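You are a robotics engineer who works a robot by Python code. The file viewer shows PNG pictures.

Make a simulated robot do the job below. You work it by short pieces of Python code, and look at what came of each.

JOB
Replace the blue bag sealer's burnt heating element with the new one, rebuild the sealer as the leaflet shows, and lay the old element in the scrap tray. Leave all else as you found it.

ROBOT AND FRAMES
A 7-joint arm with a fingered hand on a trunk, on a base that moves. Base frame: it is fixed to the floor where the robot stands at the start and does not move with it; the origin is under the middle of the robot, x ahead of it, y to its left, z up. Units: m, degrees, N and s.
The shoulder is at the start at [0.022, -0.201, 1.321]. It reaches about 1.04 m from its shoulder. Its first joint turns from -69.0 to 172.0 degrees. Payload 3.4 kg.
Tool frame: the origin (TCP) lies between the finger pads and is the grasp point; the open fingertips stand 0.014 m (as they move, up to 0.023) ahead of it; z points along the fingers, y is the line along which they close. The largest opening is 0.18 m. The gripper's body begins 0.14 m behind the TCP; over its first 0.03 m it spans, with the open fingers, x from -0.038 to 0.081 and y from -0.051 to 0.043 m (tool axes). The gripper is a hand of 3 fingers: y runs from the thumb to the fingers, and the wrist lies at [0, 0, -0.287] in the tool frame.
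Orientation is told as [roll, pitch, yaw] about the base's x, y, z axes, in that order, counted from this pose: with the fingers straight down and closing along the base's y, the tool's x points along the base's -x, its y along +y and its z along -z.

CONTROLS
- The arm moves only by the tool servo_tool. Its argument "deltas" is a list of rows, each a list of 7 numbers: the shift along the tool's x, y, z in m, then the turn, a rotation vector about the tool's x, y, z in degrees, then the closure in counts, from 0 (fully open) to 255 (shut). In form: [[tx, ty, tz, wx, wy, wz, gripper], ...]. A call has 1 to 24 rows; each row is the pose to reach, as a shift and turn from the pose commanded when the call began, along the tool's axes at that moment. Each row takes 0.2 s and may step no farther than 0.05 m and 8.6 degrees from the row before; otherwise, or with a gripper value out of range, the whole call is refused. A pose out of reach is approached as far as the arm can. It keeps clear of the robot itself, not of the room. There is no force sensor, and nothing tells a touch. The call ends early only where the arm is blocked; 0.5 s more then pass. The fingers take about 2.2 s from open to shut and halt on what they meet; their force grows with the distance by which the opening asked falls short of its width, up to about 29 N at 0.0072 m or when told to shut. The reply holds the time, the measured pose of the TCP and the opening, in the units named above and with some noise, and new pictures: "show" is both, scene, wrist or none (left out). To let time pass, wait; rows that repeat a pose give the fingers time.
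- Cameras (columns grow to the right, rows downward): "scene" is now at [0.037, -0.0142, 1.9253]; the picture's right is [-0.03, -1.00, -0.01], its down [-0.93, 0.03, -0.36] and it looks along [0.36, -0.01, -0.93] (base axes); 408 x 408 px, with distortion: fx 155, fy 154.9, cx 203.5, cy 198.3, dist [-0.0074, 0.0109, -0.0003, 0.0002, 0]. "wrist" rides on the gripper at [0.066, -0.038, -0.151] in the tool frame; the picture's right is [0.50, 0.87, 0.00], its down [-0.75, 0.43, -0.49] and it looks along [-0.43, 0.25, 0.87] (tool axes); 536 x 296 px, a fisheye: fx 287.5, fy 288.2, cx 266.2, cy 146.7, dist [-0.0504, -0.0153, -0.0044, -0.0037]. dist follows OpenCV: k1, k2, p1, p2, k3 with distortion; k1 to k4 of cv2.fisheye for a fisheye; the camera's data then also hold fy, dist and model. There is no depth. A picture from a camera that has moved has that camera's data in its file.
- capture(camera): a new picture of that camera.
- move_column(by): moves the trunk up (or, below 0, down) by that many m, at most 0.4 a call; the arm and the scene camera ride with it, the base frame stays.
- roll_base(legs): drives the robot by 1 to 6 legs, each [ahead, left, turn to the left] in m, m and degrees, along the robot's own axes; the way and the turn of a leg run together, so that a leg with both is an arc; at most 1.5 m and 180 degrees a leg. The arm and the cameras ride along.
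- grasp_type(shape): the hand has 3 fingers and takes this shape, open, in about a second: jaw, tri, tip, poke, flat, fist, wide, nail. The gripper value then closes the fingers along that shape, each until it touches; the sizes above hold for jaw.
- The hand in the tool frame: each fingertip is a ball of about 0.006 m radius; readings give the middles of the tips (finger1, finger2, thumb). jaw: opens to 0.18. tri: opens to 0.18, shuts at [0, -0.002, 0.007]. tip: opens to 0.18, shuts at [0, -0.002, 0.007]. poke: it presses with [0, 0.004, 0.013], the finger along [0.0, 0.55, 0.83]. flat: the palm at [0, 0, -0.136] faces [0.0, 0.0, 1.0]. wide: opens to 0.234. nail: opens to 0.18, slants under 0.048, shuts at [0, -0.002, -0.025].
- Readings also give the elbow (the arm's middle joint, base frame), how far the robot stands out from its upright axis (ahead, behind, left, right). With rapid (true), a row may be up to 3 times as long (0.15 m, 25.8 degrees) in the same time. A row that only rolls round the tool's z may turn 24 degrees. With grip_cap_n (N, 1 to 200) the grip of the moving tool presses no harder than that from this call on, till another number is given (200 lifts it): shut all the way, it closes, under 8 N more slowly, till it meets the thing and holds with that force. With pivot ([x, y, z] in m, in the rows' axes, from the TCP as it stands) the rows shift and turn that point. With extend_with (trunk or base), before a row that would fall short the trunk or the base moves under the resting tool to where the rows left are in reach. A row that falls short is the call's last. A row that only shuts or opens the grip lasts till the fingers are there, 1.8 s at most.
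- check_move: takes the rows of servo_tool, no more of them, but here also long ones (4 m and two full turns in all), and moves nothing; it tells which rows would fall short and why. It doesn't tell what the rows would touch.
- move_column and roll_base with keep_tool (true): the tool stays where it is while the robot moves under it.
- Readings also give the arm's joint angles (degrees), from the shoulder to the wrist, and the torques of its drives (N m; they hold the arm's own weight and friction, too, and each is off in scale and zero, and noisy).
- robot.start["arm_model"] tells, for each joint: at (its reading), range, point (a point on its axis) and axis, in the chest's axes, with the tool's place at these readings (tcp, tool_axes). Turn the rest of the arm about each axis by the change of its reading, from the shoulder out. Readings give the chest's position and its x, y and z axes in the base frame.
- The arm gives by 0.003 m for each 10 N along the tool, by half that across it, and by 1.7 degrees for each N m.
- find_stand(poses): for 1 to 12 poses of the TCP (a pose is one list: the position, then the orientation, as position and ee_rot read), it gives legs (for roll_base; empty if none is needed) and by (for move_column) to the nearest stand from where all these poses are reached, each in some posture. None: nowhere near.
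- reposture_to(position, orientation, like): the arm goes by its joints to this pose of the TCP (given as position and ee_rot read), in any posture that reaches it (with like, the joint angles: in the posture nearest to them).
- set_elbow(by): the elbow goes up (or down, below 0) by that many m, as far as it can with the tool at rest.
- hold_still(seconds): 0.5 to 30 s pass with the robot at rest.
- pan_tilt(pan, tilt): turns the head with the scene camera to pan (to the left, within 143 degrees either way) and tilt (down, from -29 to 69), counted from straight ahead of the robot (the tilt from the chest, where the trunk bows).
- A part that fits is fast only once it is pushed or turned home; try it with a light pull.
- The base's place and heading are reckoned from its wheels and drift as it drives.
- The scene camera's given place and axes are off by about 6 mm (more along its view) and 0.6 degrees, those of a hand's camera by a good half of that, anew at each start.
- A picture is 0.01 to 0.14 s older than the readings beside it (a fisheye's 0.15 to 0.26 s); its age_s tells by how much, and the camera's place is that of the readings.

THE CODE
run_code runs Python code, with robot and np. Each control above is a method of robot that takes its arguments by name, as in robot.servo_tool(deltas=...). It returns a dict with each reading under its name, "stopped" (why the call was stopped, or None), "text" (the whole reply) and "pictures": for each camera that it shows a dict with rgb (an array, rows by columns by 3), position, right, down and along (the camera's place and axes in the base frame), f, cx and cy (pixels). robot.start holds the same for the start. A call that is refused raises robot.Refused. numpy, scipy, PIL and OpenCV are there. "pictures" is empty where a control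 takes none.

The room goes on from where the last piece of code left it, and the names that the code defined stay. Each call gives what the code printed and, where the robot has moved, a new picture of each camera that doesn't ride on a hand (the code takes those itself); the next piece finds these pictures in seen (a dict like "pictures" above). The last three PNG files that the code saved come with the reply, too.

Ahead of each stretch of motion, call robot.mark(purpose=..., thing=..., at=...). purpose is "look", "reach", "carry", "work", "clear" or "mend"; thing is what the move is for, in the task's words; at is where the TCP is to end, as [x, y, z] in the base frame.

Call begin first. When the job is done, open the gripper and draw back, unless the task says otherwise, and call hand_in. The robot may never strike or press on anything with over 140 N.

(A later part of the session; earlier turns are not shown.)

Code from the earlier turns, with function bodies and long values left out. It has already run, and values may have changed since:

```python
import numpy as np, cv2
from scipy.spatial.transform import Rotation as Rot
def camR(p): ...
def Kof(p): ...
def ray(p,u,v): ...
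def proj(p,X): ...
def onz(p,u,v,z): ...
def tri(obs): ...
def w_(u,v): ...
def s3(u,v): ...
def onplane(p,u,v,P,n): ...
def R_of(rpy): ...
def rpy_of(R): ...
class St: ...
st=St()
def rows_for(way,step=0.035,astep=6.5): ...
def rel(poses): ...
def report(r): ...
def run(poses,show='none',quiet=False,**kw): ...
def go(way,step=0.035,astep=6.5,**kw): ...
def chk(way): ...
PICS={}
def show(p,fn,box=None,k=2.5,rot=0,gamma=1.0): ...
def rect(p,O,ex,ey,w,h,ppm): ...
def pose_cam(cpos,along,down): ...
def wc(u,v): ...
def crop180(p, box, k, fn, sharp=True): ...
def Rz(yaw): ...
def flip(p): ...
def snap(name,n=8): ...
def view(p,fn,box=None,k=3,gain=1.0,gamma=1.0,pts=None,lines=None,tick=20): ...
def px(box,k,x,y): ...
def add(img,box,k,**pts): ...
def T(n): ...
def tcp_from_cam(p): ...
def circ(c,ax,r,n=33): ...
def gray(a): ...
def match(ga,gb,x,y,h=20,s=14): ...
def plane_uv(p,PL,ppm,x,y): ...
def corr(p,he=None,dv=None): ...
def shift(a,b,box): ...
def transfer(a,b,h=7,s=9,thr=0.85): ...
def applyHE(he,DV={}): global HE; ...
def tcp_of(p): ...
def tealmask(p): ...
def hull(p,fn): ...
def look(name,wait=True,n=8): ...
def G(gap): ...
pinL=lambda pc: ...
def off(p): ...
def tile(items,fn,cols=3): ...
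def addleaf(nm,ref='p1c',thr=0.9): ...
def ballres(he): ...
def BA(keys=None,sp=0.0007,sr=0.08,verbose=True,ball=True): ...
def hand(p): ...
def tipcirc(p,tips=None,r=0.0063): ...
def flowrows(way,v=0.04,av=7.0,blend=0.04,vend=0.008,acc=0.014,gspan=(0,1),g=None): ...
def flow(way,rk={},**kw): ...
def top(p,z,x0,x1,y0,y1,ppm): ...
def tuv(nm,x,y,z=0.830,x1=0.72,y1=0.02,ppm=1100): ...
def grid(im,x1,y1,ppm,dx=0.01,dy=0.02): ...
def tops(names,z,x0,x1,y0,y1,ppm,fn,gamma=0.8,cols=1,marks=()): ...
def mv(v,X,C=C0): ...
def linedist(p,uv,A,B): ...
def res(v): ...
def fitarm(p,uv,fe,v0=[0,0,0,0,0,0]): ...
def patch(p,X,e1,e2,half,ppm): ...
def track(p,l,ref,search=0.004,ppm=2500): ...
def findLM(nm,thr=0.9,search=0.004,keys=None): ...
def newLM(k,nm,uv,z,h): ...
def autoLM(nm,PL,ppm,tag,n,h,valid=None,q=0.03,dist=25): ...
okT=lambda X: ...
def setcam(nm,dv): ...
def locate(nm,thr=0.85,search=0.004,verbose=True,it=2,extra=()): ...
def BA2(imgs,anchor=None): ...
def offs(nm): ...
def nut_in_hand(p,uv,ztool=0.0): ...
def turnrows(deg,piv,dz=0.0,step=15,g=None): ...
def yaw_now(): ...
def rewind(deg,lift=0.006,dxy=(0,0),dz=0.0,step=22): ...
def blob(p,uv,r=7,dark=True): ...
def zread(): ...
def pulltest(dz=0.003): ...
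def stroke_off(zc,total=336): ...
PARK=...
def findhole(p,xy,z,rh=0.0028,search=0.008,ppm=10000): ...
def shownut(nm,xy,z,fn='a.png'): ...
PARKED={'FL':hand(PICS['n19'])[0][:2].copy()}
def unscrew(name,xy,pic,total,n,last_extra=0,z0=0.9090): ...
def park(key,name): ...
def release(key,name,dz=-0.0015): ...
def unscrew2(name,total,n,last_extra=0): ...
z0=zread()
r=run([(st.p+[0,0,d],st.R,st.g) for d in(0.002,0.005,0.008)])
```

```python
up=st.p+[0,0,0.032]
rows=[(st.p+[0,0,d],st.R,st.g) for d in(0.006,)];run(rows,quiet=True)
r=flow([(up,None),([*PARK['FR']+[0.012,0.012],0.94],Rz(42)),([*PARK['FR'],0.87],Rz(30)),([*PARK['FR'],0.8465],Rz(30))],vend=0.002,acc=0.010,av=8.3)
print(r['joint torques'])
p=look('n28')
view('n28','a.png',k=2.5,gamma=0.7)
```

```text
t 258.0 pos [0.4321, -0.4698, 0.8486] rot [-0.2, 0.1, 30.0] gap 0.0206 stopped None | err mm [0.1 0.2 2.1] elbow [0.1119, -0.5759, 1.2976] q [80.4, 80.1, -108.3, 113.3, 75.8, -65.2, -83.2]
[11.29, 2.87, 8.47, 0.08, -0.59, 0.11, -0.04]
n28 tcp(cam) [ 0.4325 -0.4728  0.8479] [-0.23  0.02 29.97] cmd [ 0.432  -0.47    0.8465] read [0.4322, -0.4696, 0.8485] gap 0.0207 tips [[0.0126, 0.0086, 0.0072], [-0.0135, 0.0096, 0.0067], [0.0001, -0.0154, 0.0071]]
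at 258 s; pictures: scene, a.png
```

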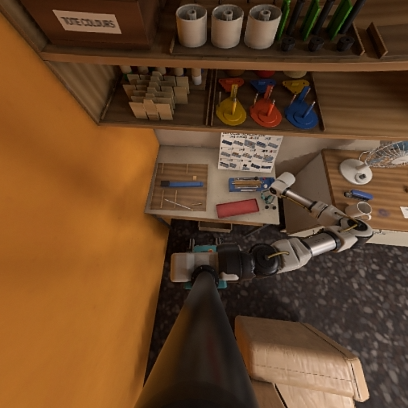

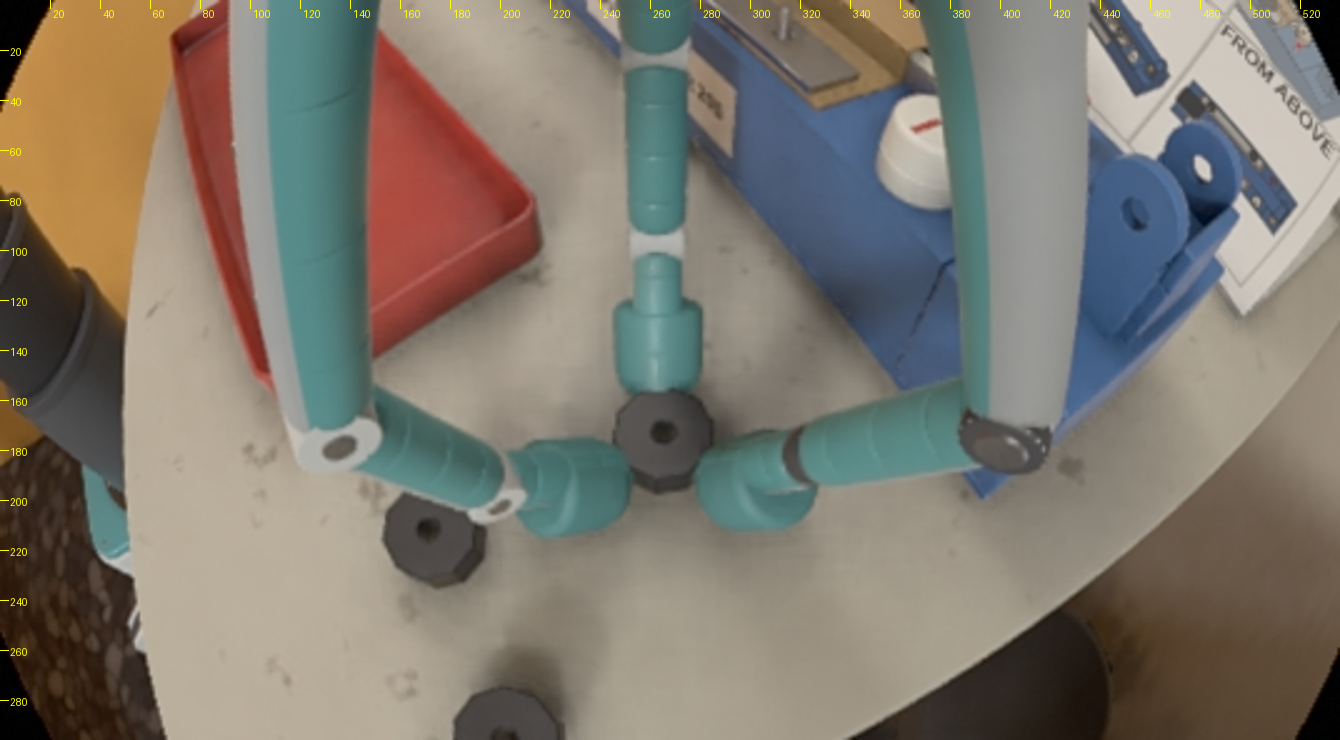

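```python
release('FR','front right thumb nut',dz=-0.0015)
print(st.last['joint torques'])
view('relFR','a.png',k=2.5,gamma=0.7)
for k in ['n24','n25','n26','n20','n19','n18']:
    print(k,PICS[k]['cmd'][0],np.round(rpy_of(PICS[k]['cmd'][1]),1),PICS[k]['read']['joint angles'])
```

```text
t 260.4 pos [0.4305, -0.4698, 0.846] rot [-0.2, 0.1, 30.0] gap 0.0361 stopped None | err mm [-1.5  0.2  1. ] elbow [0.1177, -0.5722, 1.2953] q [80.1, 80.0, -108.4, 113.4, 75.5, -64.9, -82.9]
relFR tcp(cam) [ 0.4309 -0.4715  0.8447] [-0.2   0.12 29.95] cmd [ 0.432 -0.47   0.845] read [0.4305, -0.4698, 0.846] gap 0.0361 tips [[0.0197, 0.0131, 0.0065], [-0.021, 0.0124, 0.007], [-0.0007, -0.0235, 0.0069]]
parked [ 0.4315 -0.4704] 3.590944766998291
[12.36, 3.58, 9.17, 0.08, -0.84, -0.07, 0.0]
n24 [ 0.514 -0.4    0.935] [  0.   0. 142.] [82.5, 69.9, -95.0, 111.0, 82.5, -79.2, 169.9]
n25 [ 0.514  -0.397   0.9092] [  0.   0. 151.] [80.1, 68.8, -96.0, 109.8, 80.7, -76.7, 161.5]
n26 [ 0.516  -0.3989  0.9146] [  0.   0. 118.] [88.3, 68.2, -105.3, 109.2, 83.0, -74.0, -165.8]
n20 [ 0.372  -0.463   0.8485] [ 0.  0. 30.] [58.0, 87.9, -88.3, 123.4, 70.4, -65.5, -80.1]
n19 [ 0.372  -0.463   0.8465] [ 0.  0. 30.] [57.9, 87.7, -88.5, 123.2, 70.3, -65.3, -80.1]
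n18 [ 0.372  -0.463   0.8495] [ 0.  0. 30.] [58.2, 87.7, -88.3, 123.3, 70.5, -65.6, -80.1]
at 260 s; pictures: scene, a.png
```

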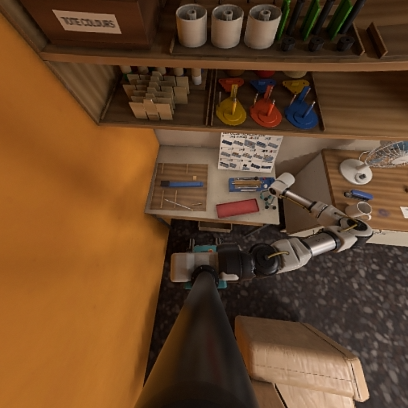

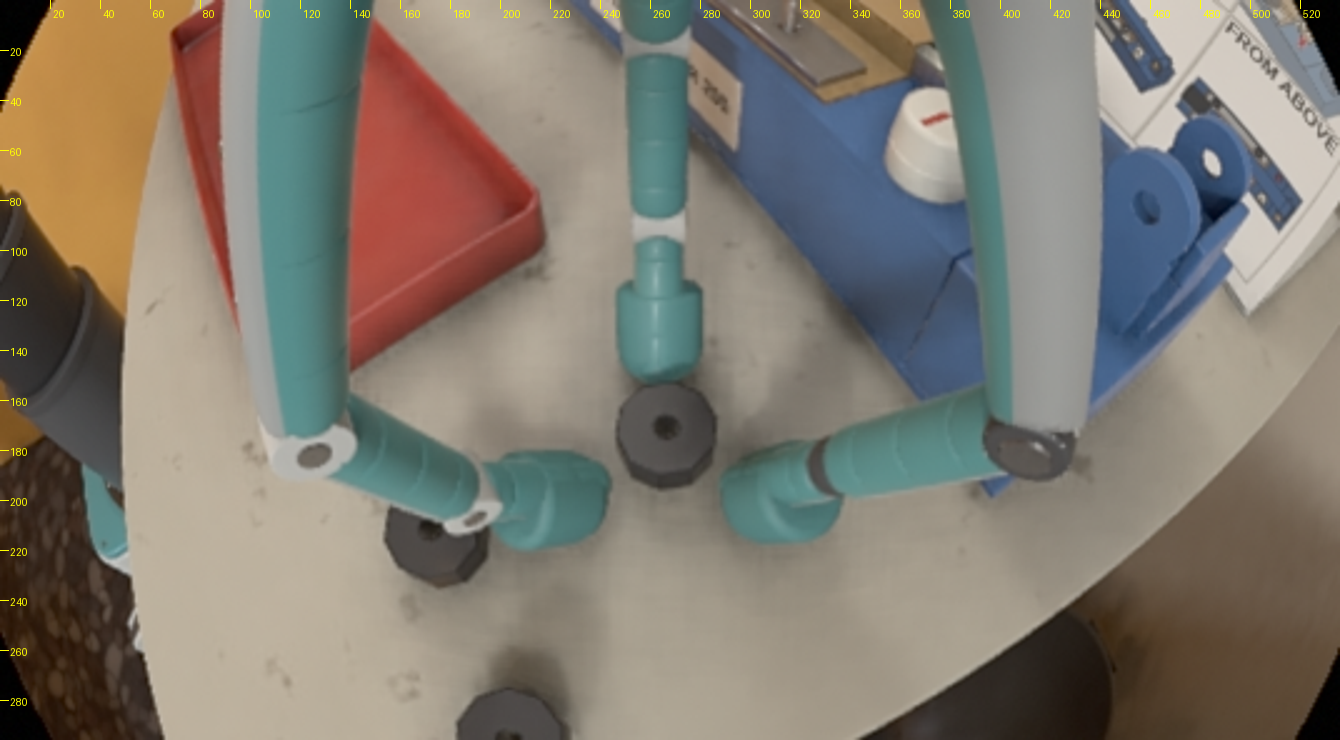

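```python
robot.mark(purpose='reach',thing='back right thumb nut',at=[0.577,-0.399,0.909])
r=flow([(st.p+[0,0,0.03],None),([0.445,-0.455,0.945],Rz(-5)),([0.51,-0.42,0.96],Rz(-85)),([0.577,-0.399,0.935],Rz(-170))],vend=0.004,acc=0.012,av=8.4,g=G(0.04))
p=look('n29')
xy,sc=findhole(p,[0.577,-0.399],0.9065);print(xy,sc,offs('n29'))
view('n29','a.png',k=2.5,gamma=0.7);shownut('n29',xy,0.9065,'b.png')
```

```text
t 266.8 pos [0.577, -0.3963, 0.9359] rot [0.0, 0.1, -170.2] gap 0.0393 stopped None | err mm [0.  2.7 0.9] elbow [0.24, -0.5199, 1.3053] q [87.6, 60.6, -100.2, 97.3, 86.6, -77.7, 117.3]
n29 tcp(cam) [ 0.5767 -0.4     0.9355] [   0.06    0.04 -170.15] cmd [ 0.577 -0.399  0.935] read [0.5769, -0.3964, 0.9361] gap 0.0393 tips [[0.0222, 0.0132, 0.0067], [-0.0227, 0.0132, 0.0081], [0.0002, -0.0263, 0.0071]]
[ 0.5759 -0.4016] 2.408186197280884 [ 0.0003  0.001  -0.0005]
at 267 s; pictures: scene, a.png, b.png
```

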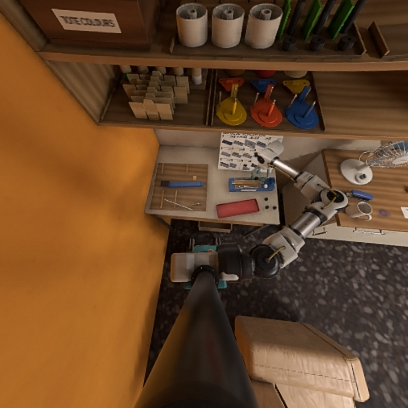

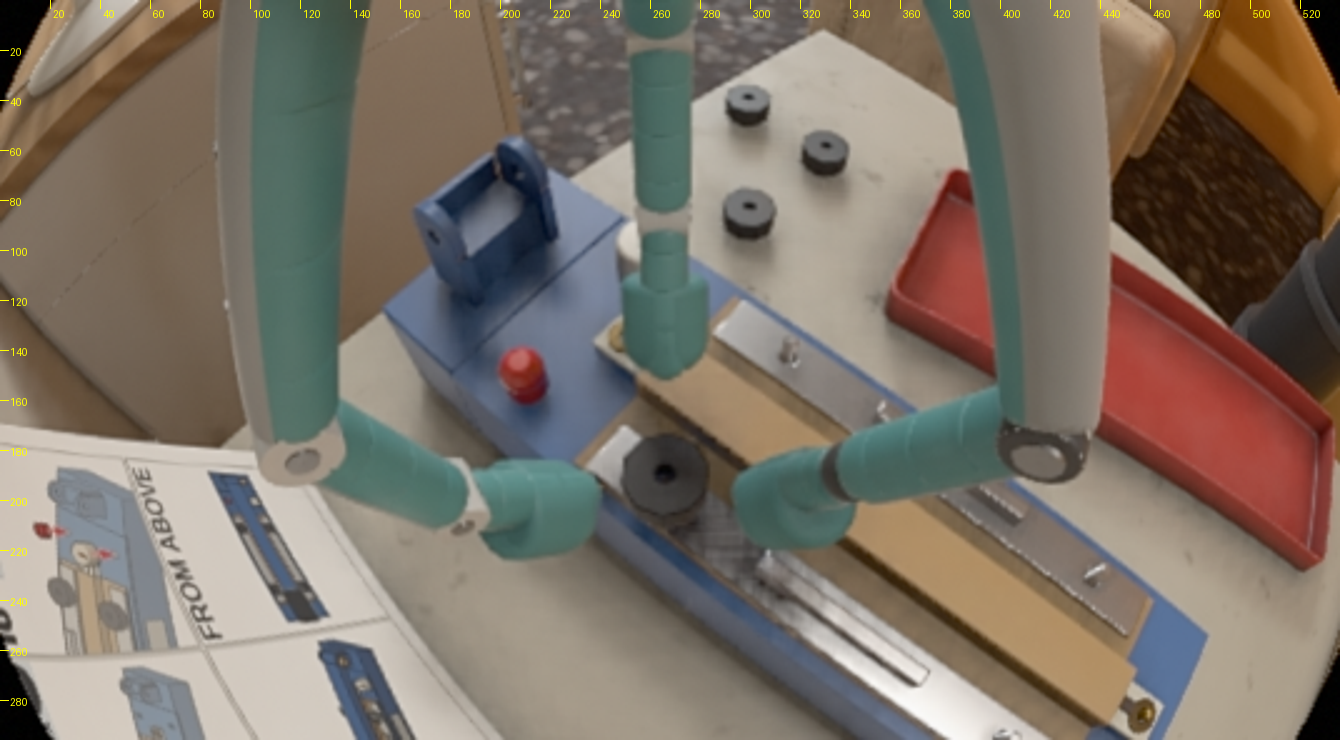

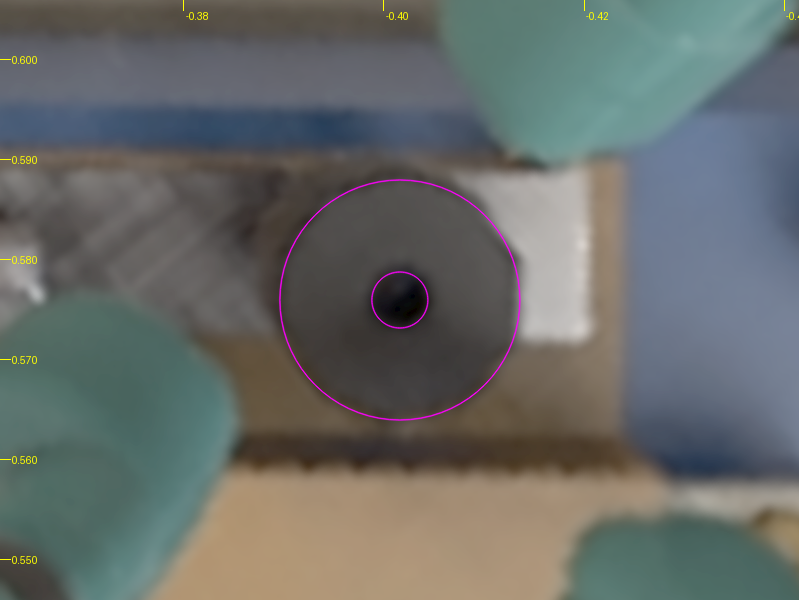

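```python
rise=unscrew('back right thumb nut',xy,'n29',280,4)
p=look('n30',wait=False)
view('n30','a.png',k=2.5,gamma=0.7)
```

```text
t 273.7 pos [0.5767, -0.397, 0.9091] rot [-0.2, -0.2, 110.1] gap 0.0195 stopped None | err mm [ 0.4  3.6 -0. ] elbow [0.2416, -0.5176, 1.3038] q [88.8, 60.1, -105.7, 96.5, 87.0, -72.8, -163.2]
[[0.0129, 0.007, 0.007], [-0.0109, 0.0068, 0.0065], [0.0, -0.0136, 0.0062]] [19.13, 2.57, 9.0, -3.42, -1.84, -1.02, -0.03]
t 283.1 pos [0.5763, -0.3988, 0.9108] rot [0.1, 0.0, 110.0] gap 0.0238 stopped None | err mm [0.  1.8 1.1] elbow [0.2375, -0.5192, 1.302] q [87.5, 59.9, -104.2, 96.2, 86.3, -73.6, -163.0]
[[0.0139, 0.0077, 0.0075], [-0.0128, 0.0079, 0.006], [0.0, -0.0166, 0.0055]] [20.22, 2.7, 9.94, -2.65, -1.88, -0.78, -0.01]
t 292.3 pos [0.5748, -0.3964, 0.9099] rot [-0.1, -0.2, 110.2] gap 0.0231 stopped None | err mm [-1.5  4.2 -0.4] elbow [0.2434, -0.5171, 1.3051] q [88.7, 60.0, -105.5, 96.5, 86.9, -73.1, -163.2]
[[0.0154, 0.0076, 0.0073], [-0.0122, 0.0063, 0.006], [0.0002, -0.0167, 0.0065]] [20.62, 2.54, 9.5, -3.19, -1.87, -0.71, -0.06]
t 301.3 pos [0.5768, -0.3995, 0.9109] rot [0.0, -0.1, 110.0] gap 0.02 stopped None | err mm [ 0.5  1.1 -0. ] elbow [0.2405, -0.5168, 1.3021] q [89.2, 60.1, -105.5, 96.5, 87.1, -73.6, -163.1]
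[[0.0139, 0.0077, 0.0067], [-0.0134, 0.008, 0.007], [-0.0004, -0.0175, 0.0065]] [18.21, 1.92, 9.05, -1.15, -0.74, -0.74, -0.04]
   pull: rise 2.8 of 3.0 mm, torque +1.7
n30 tcp(cam) [ 0.5759 -0.4024  0.9142] [ -0.08  -0.18 110.07] cmd [ 0.5763 -0.4006  0.9139] read [0.5769, -0.4002, 0.9137] gap 0.0201 tips [[0.0129, 0.008, 0.0066], [-0.0134, 0.0076, 0.0065], [-0.0004, -0.0175, 0.0065]]
at 302 s; pictures: scene, a.png
```

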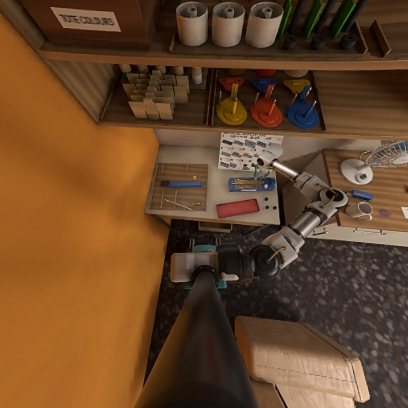

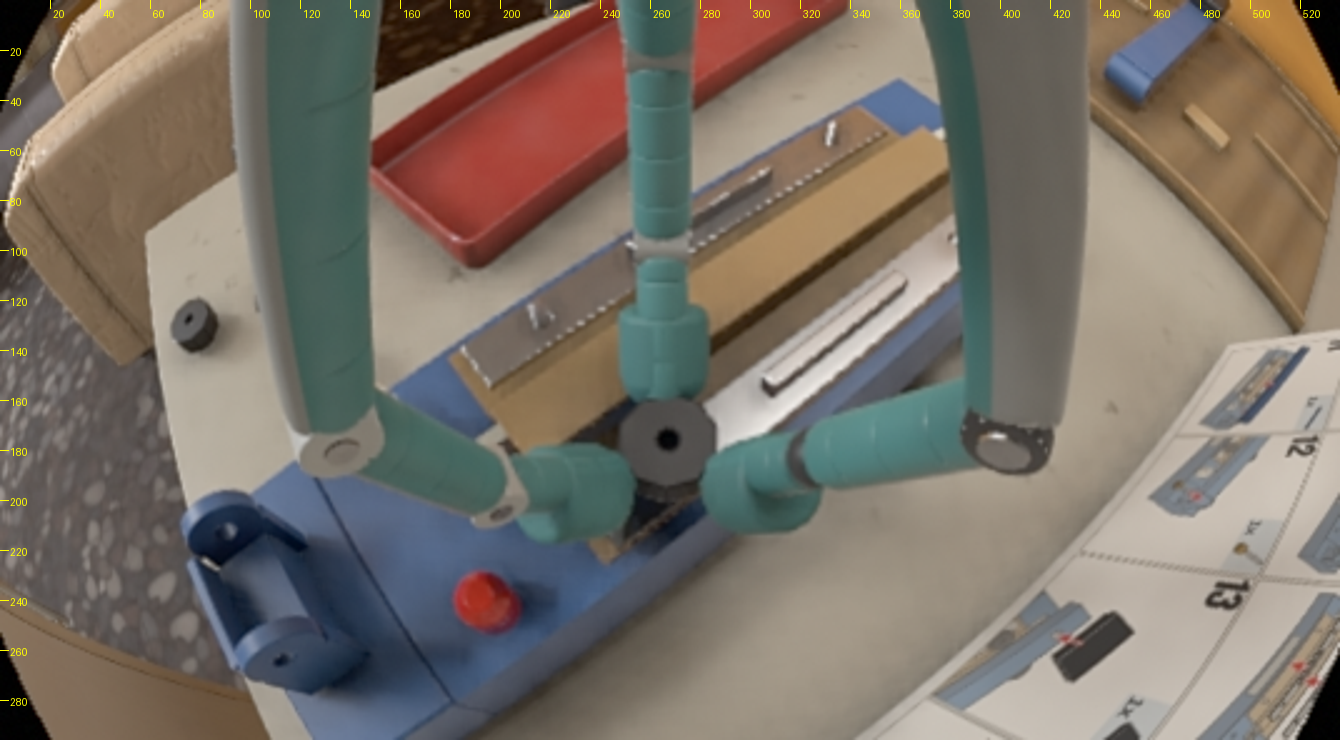

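```python
robot.mark(purpose='carry',thing='back right thumb nut',at=[*PARK['BR'],0.848])
z0=zread();t0=st.last['joint torques'][0]
r=run([(st.p+[0,0,d],st.R,st.g) for d in(0.002,0.005)])
print('rise',zread()-z0,'torque',r['joint torques'],r['fingertips'])
p=look('n31',wait=False)
print('nut',shift(PICS['n30'],PICS['n31'],(250,160,285,190)),'lamp',shift(PICS['n30'],PICS['n31'],(175,220,215,260)))
tile([('n30',(140,100,480,296),2.5,dict(gamma=0.7)),('n31',(140,100,480,296),2.5,dict(gamma=0.7))],'a.png',cols=1)
```

```text
t 302.9 pos [0.5756, -0.4012, 0.9196] rot [0.0, -0.1, 109.7] gap 0.0199 stopped None | err mm [-0.7 -0.6  0.7] elbow [0.2406, -0.5183, 1.3081] q [89.7, 60.3, -105.0, 96.7, 87.5, -74.4, -163.0]
rise 0.005900000000000016 torque [19.51, -0.16, 9.69, -1.86, -0.79, -0.27, -0.01] [[0.0137, 0.0085, 0.0074], [-0.0134, 0.0076, 0.0065], [-0.0005, -0.0159, 0.0073]]
n31 tcp(cam) [ 0.5764 -0.4006  0.9189] [ -0.03  -0.13 109.68] cmd [ 0.5763 -0.4006  0.9189] read [0.5756, -0.4012, 0.9196] gap 0.0199 tips [[0.0137, 0.0085, 0.0074], [-0.0134, 0.0076, 0.0065], [-0.0005, -0.0159, 0.0073]]
nut (array([ 0.1194, -0.3983], dtype=float32), 0.8781733237048823) lamp (array([2.3795, 1.051 ], dtype=float32), 0.9587595095536204)
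at 303 s; pictures: scene, a.png
```

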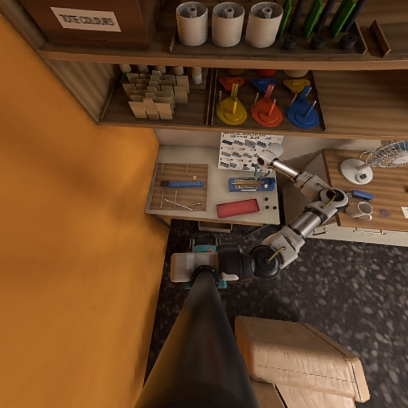

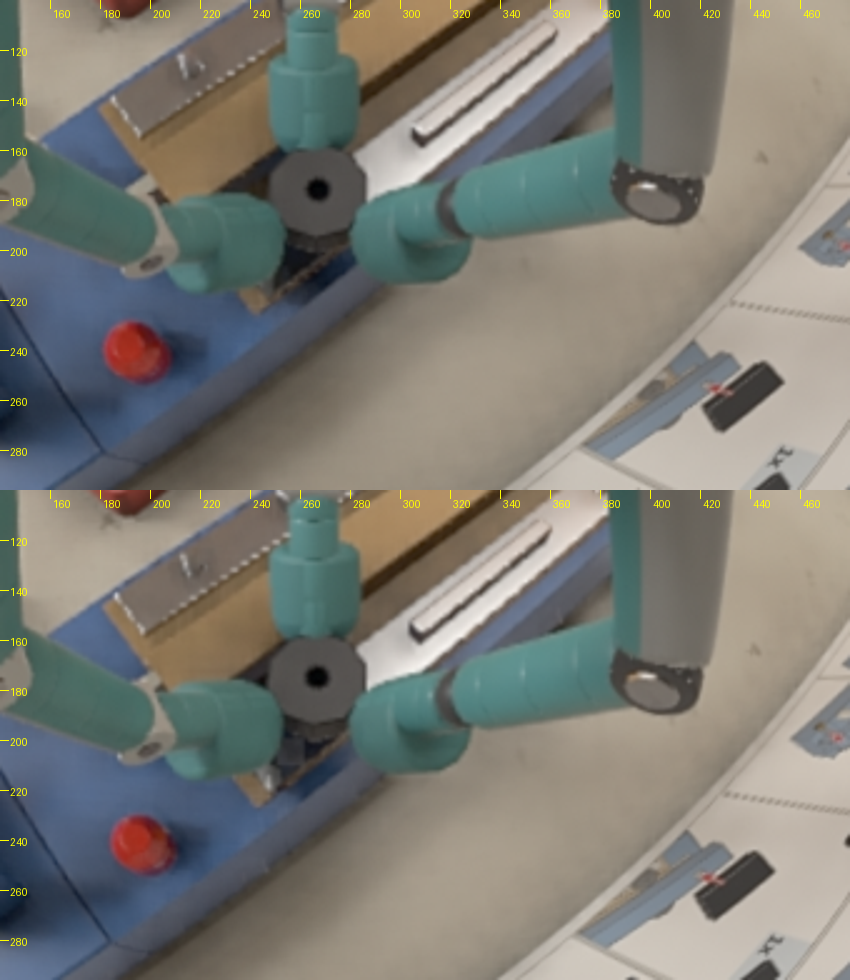

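```python
run([(st.p+[0,0,0.006],st.R,st.g)],quiet=True)
r=flow([(st.p+[0,0,0.035],None),([0.50,-0.45,0.965],Rz(70)),([*PARK['BR']+[0.006,0.006],0.93],Rz(38)),([*PARK['BR'],0.87],Rz(30)),([*PARK['BR'],0.8475],Rz(30))],vend=0.002,acc=0.010,av=8.3)
print(r['joint torques'])
p=look('n32')
view('n32','a.png',k=2.5,gamma=0.7)
```

```text
t 307.2 pos [0.4248, -0.5258, 0.849] rot [0.0, -0.2, 29.8] gap 0.0195 stopped None | err mm [-0.2 -0.8  1.5] elbow [0.095, -0.5811, 1.3013] q [81.1, 83.3, -108.4, 108.5, 79.0, -64.1, -91.9]
[10.84, 2.58, 8.79, -0.55, -0.85, 0.01, 0.02]
n32 tcp(cam) [ 0.4244 -0.5274  0.8478] [-0.06 -0.24 29.87] cmd [ 0.425  -0.525   0.8475] read [0.4248, -0.5253, 0.8489] gap 0.0195 tips [[0.0137, 0.0085, 0.0074], [-0.0139, 0.0088, 0.0067], [-0.0005, -0.0159, 0.0073]]
at 308 s; pictures: scene, a.png
```

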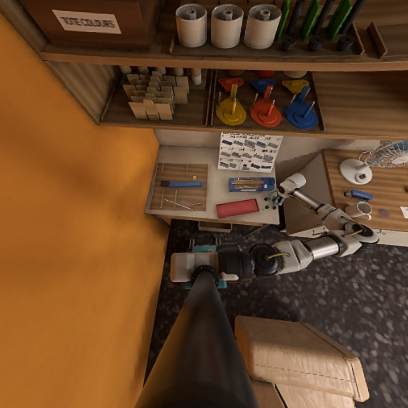

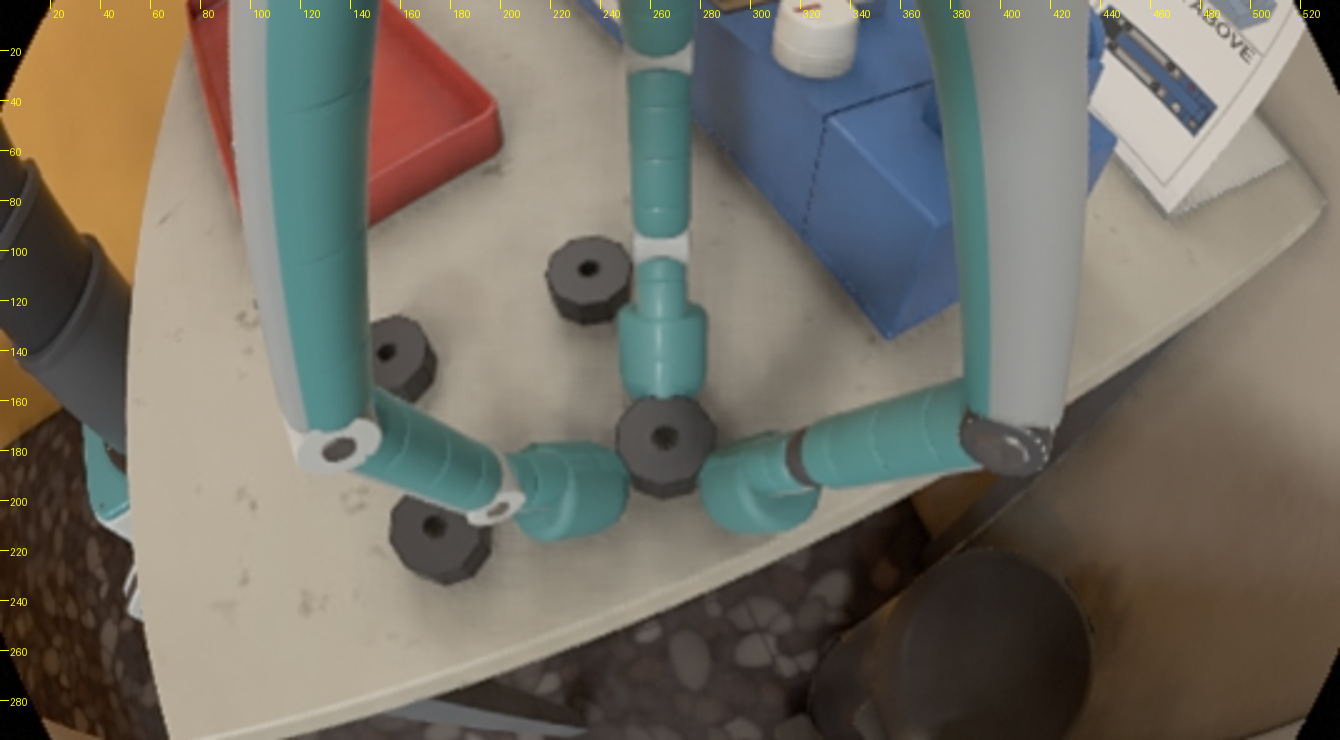

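```python
release('BR','back right thumb nut',dz=-0.001)
robot.mark(purpose='reach',thing='back clamp strip',at=[0.572,-0.3355,0.903])
r=flow([(st.p+[0,0,0.03],None),([0.44,-0.50,0.945],Rz(38)),([0.53,-0.39,0.955],Rz(75)),([0.5725,-0.3355,0.928],Rz(90))],vend=0.004,acc=0.012,av=8.0,g=G(0.021),gspan=(0.25,0.9))
p=look('c1')
view('c1','a.png',k=2.5,gamma=0.7)
tops(['c1'],0.897,0.48,0.61,-0.45,-0.21,5500,'b.png',gamma=0.7)
print(PARKED)
```

```text
t 309.6 pos [0.4243, -0.5237, 0.8478] rot [0.0, -0.2, 29.9] gap 0.0361 stopped None | err mm [-0.7  1.3  1.3] elbow [0.0959, -0.5774, 1.2986] q [80.9, 83.2, -108.5, 108.5, 78.9, -63.9, -91.7]
relBR tcp(cam) [ 0.4244 -0.5253  0.847 ] [-0.13 -0.08 29.86] cmd [ 0.425  -0.525   0.8465] read [0.4243, -0.5237, 0.8478] gap 0.0361 tips [[0.0204, 0.0113, 0.0078], [-0.0211, 0.0118, 0.0064], [0.0, -0.0235, 0.0068]]
parked [ 0.4242 -0.5248] 4.057167053222656
t 312.6 pos [0.5738, -0.3356, 0.9287] rot [0.0, 0.0, 90.0] gap 0.0198 stopped None | err mm [ 1.3 -0.1  0.7] elbow [0.2604, -0.5082, 1.3131] q [91.3, 56.6, -106.0, 102.2, 86.7, -75.1, -134.0]
c1 tcp(cam) [ 0.5721 -0.3357  0.9269] [-0.11  0.15 90.  ] cmd [ 0.5725 -0.3355  0.928 ] read [0.5739, -0.3353, 0.9287] gap 0.0198 tips [[0.0151, 0.0079, 0.0083], [-0.0129, 0.0093, 0.0068], [-0.0003, -0.0177, 0.0078]]
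{'FL': array([ 0.371 , -0.4643]), 'BL': array([ 0.3632, -0.5194]), 'FR': array([ 0.4315, -0.4704]), 'BR': array([ 0.4242, -0.5248])}
at 313 s; pictures: scene, a.png, b.png
```

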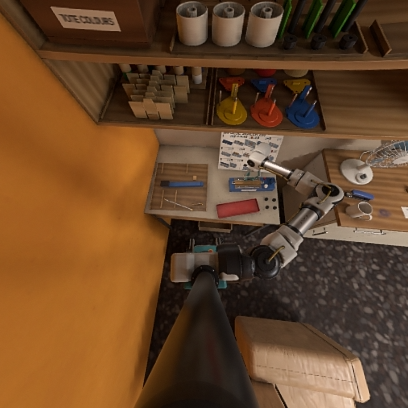

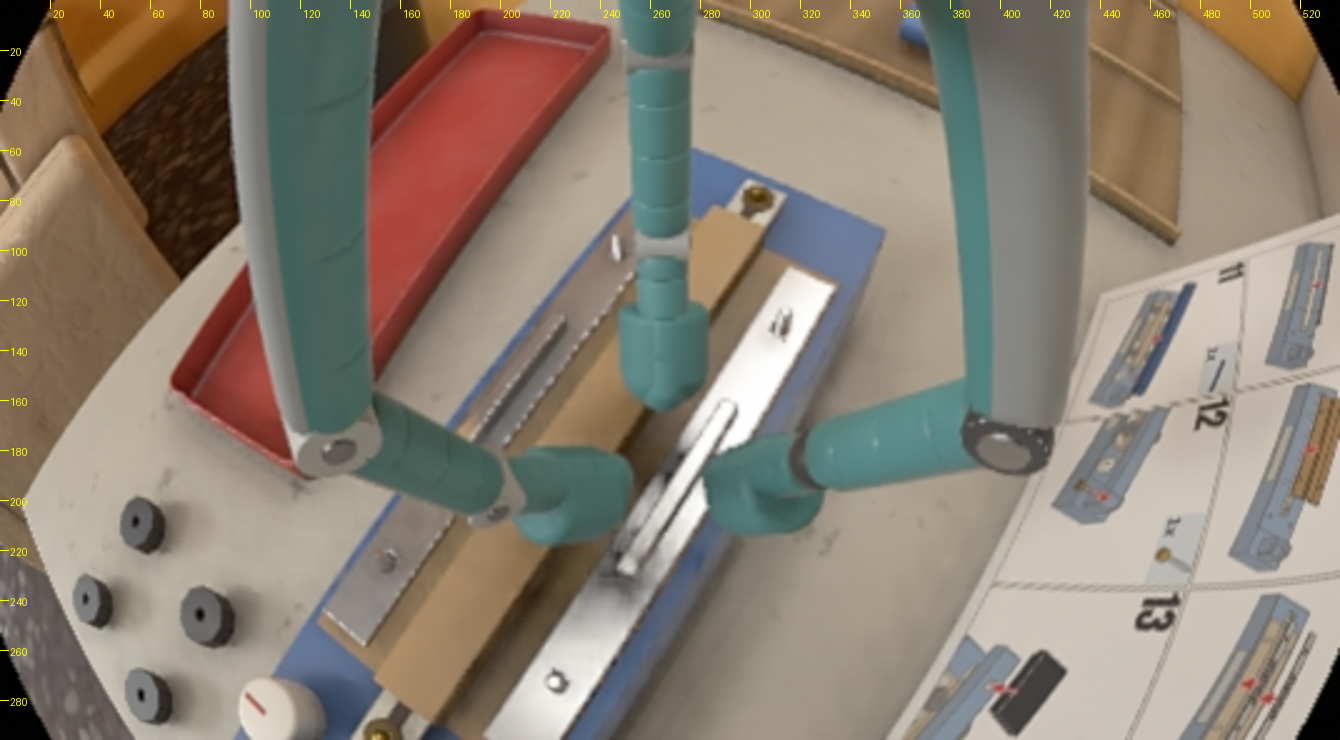

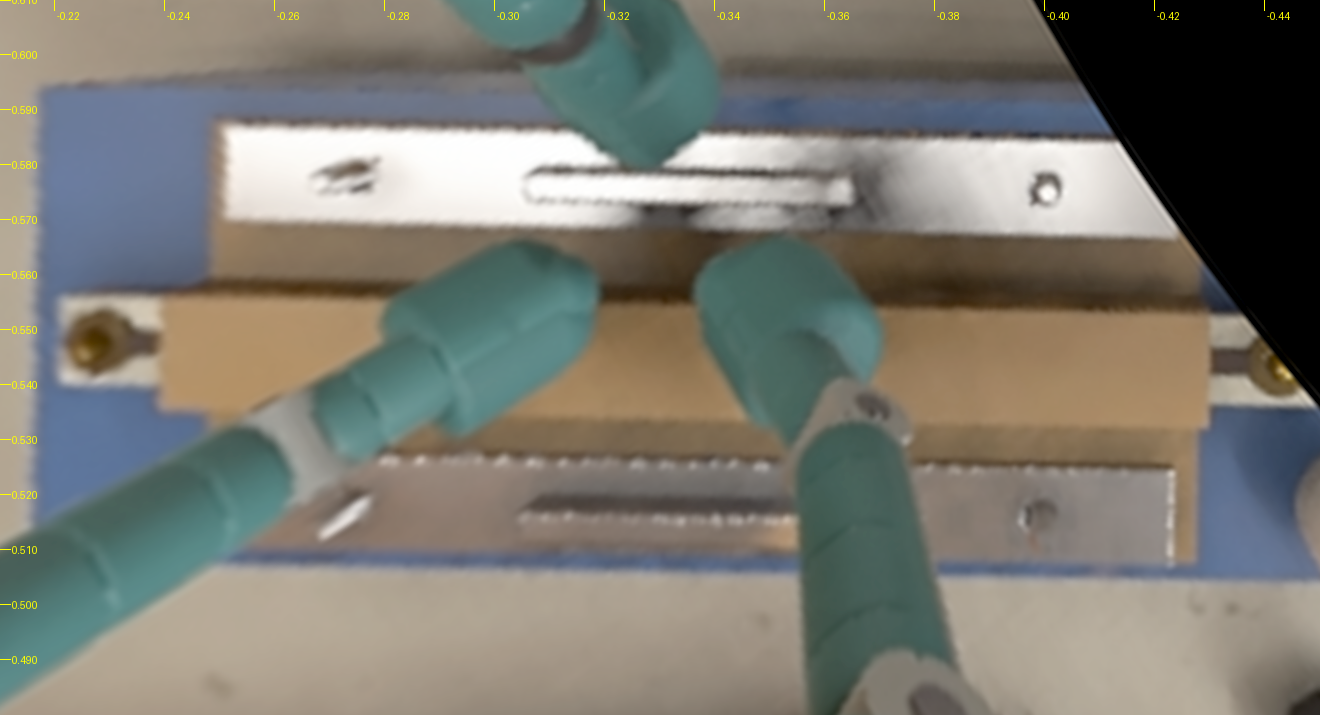

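```python
for k in ['c1','n29','n31','n27']:
    try: locate(k)
    except Exception as e: print(k,e)
tops(['c1','n29','n31','n27'],0.8895,0.495,0.60,-0.44,-0.23,4200,'a.png',gamma=0.7,cols=2)
tops(['c1','n29','n31','n27'],0.8975,0.495,0.60,-0.44,-0.23,4200,'b.png',gamma=0.7,cols=2)
for k in ['c1','n29','n31','n27']: print(k,PICS[k]['position'])
```

```text
loc c1: n=15 med=0.14 dv [0.3 0.6 0.9] [-0.06 -0.11  0.02] sd [0.28 0.23 0.22] hand [ 0.5724 -0.3351  0.9278] [-0.21  0.21 90.01]
  loc n29: n=13 med=0.15 dv [-0.3  1.2 -0. ] [ 0.05 -0.02  0.02] sd [0.25 0.29 0.23] hand [ 0.5764 -0.3987  0.9355] [   0.01    0.07 -170.13]
  loc n31: n=9 med=0.24 dv [-0.6 -0.4 -0.2] [-0.03 -0.09  0.11] sd [0.33 0.29 0.4 ] hand [ 0.5757 -0.401   0.9188] [ -0.11  -0.07 109.79]
  loc n27: n=6 med=0.26 dv [ 0.4 -0.1 -0.2] [-0.02 -0.03 -0.  ] sd [0.41 0.43 0.52] hand [ 0.516  -0.399   0.9214] [ -0.24   0.1  117.97]
c1 [ 0.6095 -0.3964  1.0861]
n29 [ 0.6307 -0.351   1.0935]
n31 [ 0.6319 -0.4467  1.0767]
n27 [ 0.5776 -0.436   1.0796]
at 313 s; pictures: a.png, b.png
```

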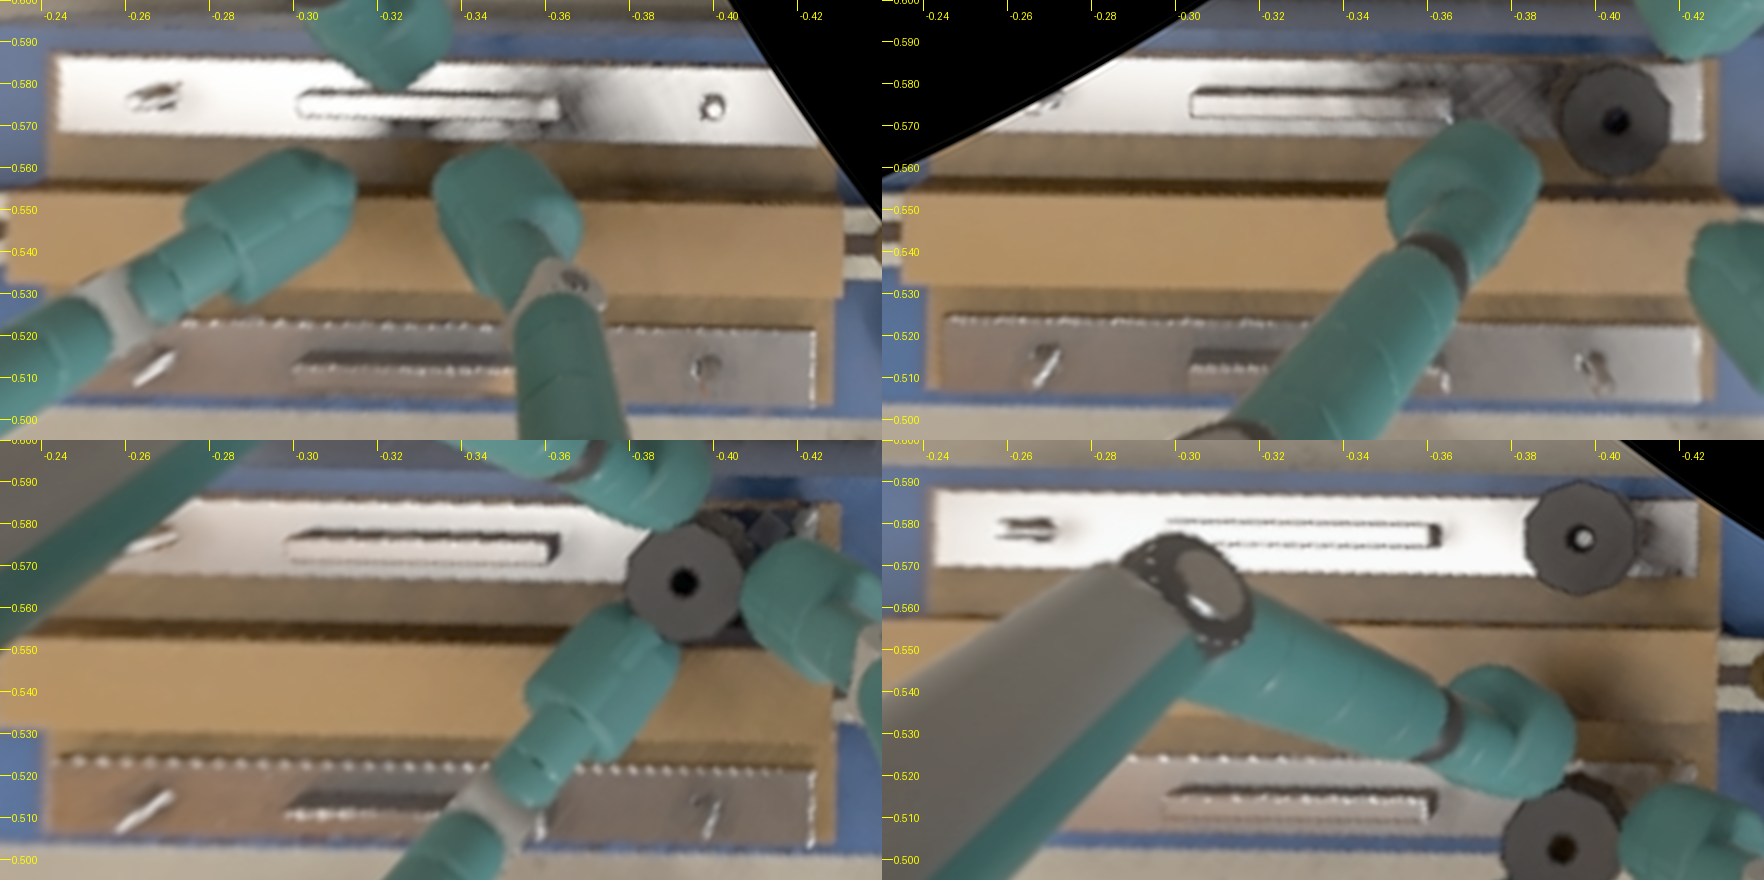

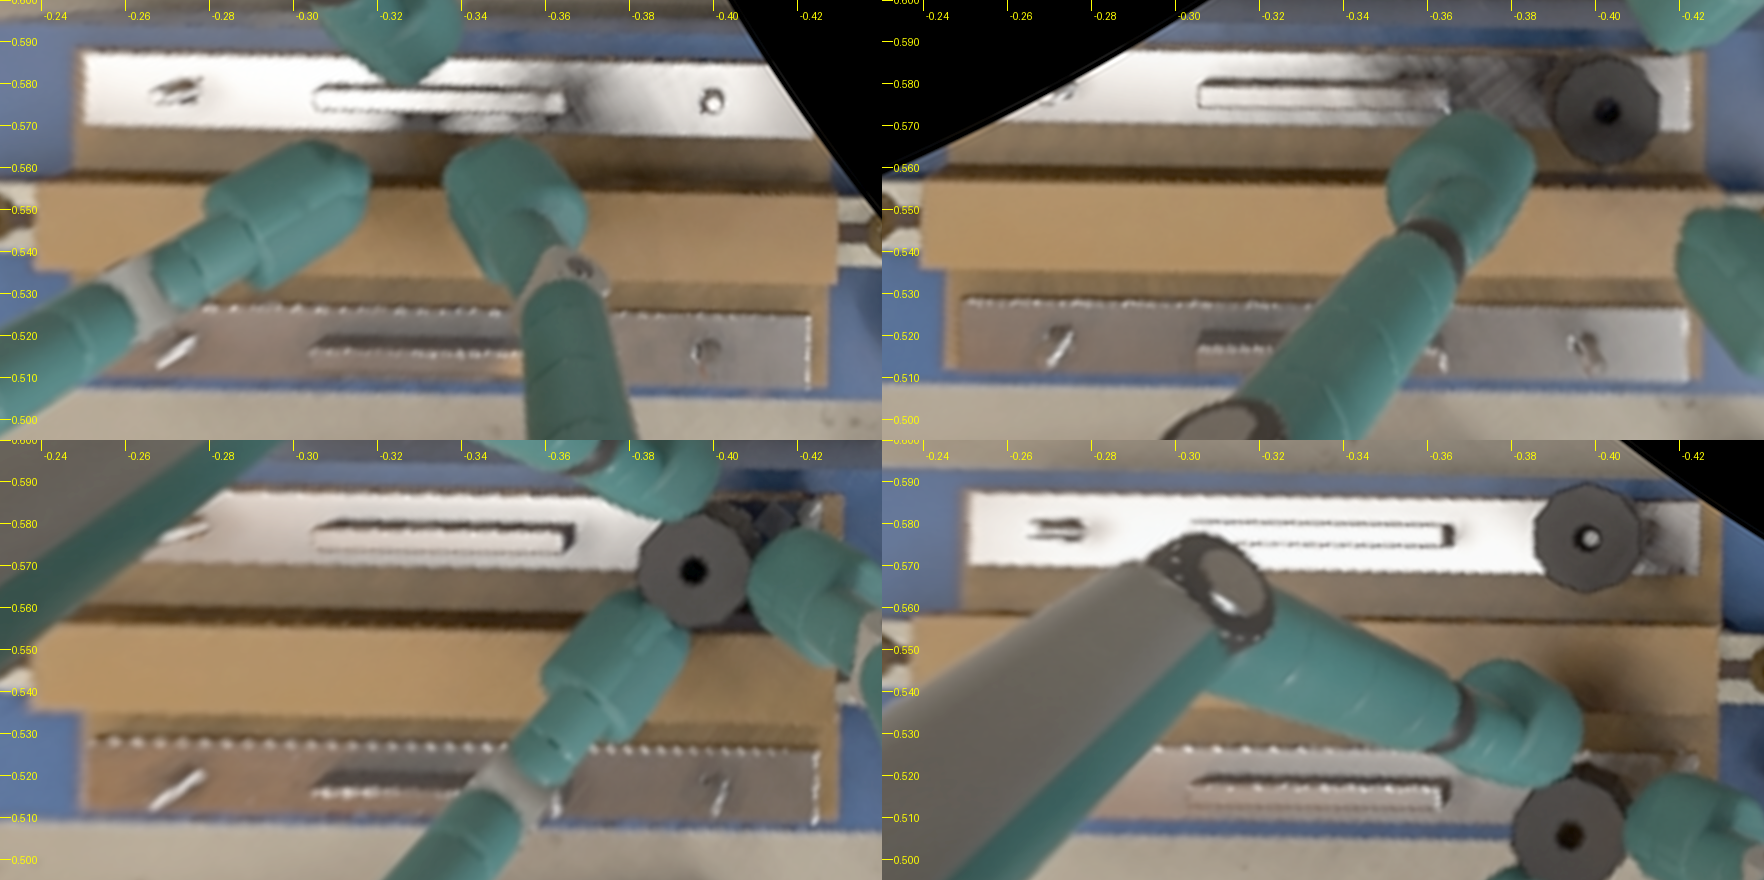

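```python
o=offs('c1');print(o)
r=flow([(np.array([0.5722,-0.3345,0.9037])+o,Rz(89.1))],v=0.010,vend=0.002,acc=0.005)
print(r['joint torques'])
p=look('c2');locate('c2');print(st.last['joint torques'])
view('c2','a.png',(130,60,400,296),k=4.5,gamma=0.7)
```

```text
[ 0.0001 -0.0004  0.0002]
t 314.7 pos [0.5723, -0.3328, 0.9038] rot [0.1, 0.0, 88.8] gap 0.0201 stopped None | err mm [-0.   2.1 -0.1] elbow [0.2629, -0.5029, 1.3037] q [88.9, 56.1, -106.3, 101.3, 85.3, -73.1, -132.8]
[18.41, -0.3, 9.0, 0.04, -0.37, -0.22, 0.01]
c2 tcp(cam) [ 0.5713 -0.3345  0.9052] [ 0.06  0.1  88.98] cmd [ 0.5723 -0.3349  0.9039] read [0.5725, -0.3326, 0.9036] gap 0.0208 tips [[0.0158, 0.0069, 0.0069], [-0.014, 0.008, 0.0074], [-0.0003, -0.0177, 0.0078]]
  loc c2: n=12 med=0.15 dv [ 0.   0.  -0.6] [ 0.03 -0.06 -0.04] sd [0.28 0.24 0.21] hand [ 0.5713 -0.3345  0.9046] [ 0.    0.07 88.94]
[18.8, 0.62, 8.96, -0.28, 0.0, -0.4, -0.03]
at 315 s; pictures: scene, a.png
```

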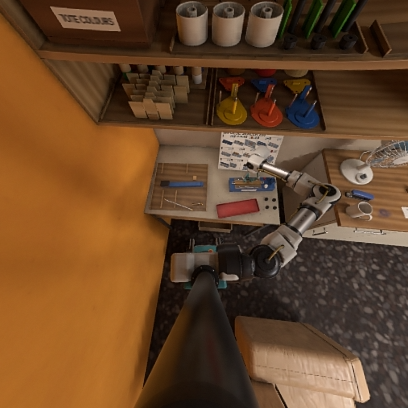

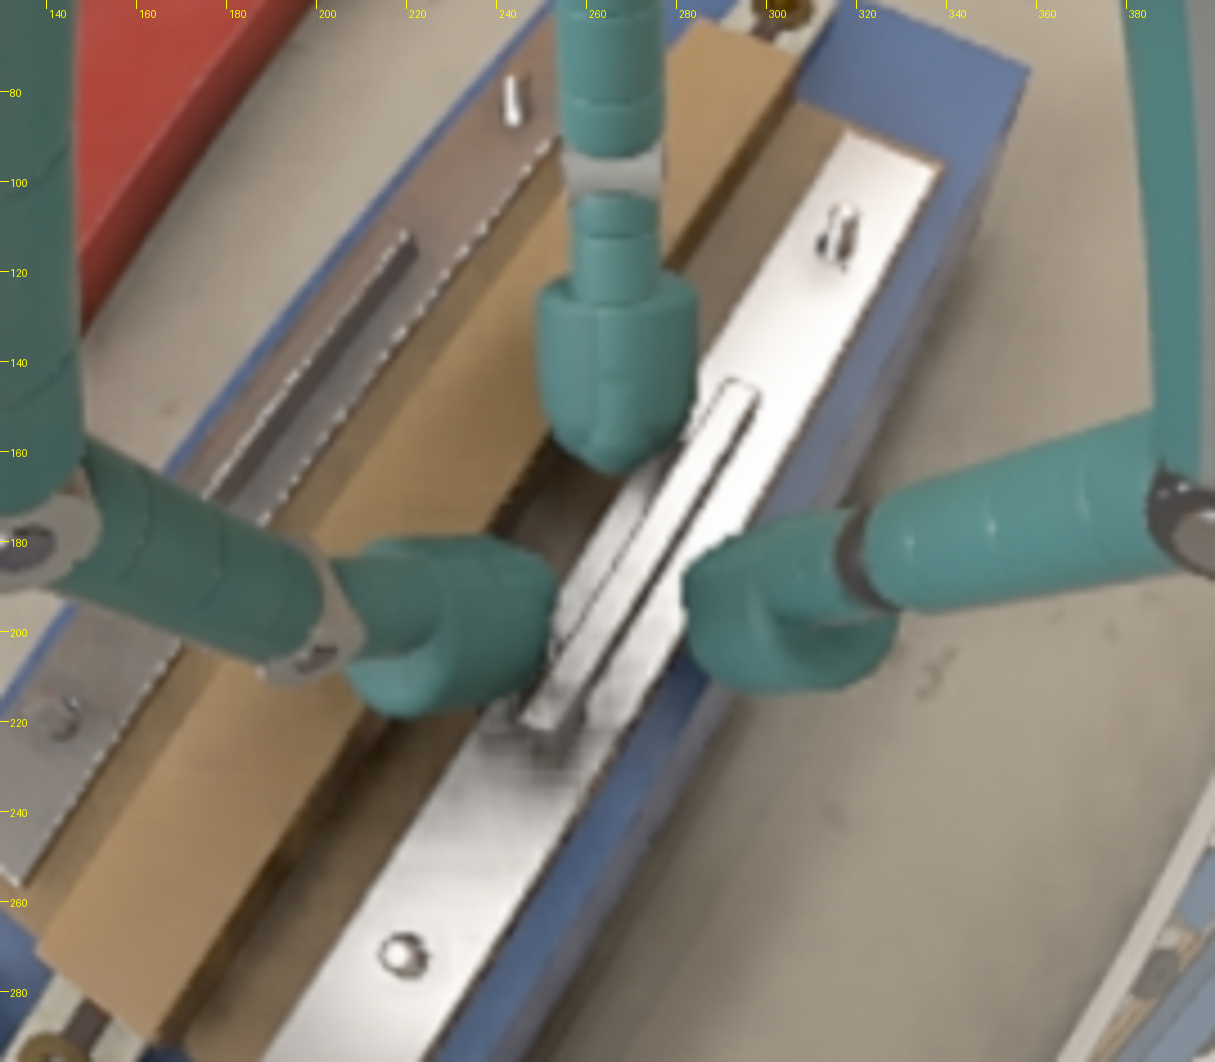

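```python
r=go([(st.p+[0,0,-0.001],None,None),(None,None,255)],grip_cap_n=8)
print(r['joint torques'],r['fingertips'])
p=look('c3');locate('c3');print(st.last['joint torques'])
view('c3','a.png',(130,60,400,296),k=4.5,gamma=0.7)
```

```text
t 316.3 pos [0.5704, -0.334, 0.9047] rot [0.1, 0.0, 88.8] gap 0.0091 stopped None | err mm [-1.9  0.9  1.8] elbow [0.2606, -0.5027, 1.3018] q [88.9, 56.2, -106.3, 101.3, 85.3, -73.1, -132.9]
[19.02, 0.64, 8.9, -0.88, -0.7, 0.07, 0.0] [[0.0062, 0.0038, 0.0076], [-0.0053, 0.0034, 0.0075], [0.0013, -0.0147, 0.007]]
c3 tcp(cam) [ 0.5717 -0.3353  0.907 ] [-0.25  0.03 88.93] cmd [ 0.5723 -0.3349  0.9029] read [0.5711, -0.3331, 0.9089] gap 0.0074 tips [[0.0029, 0.0019, 0.0062], [-0.0016, 0.0, 0.0057], [0.0012, -0.0089, 0.0047]]
  loc c3: n=13 med=0.17 dv [-1.8 -0.2 -2.4] [-0.08  0.12 -0.06] sd [0.3  0.27 0.21] hand [ 0.5699 -0.3355  0.9046] [-0.12  0.11 88.87]
[15.32, -0.66, 7.18, -1.07, -0.22, 0.0, -0.07]
at 317 s; pictures: scene, a.png
```

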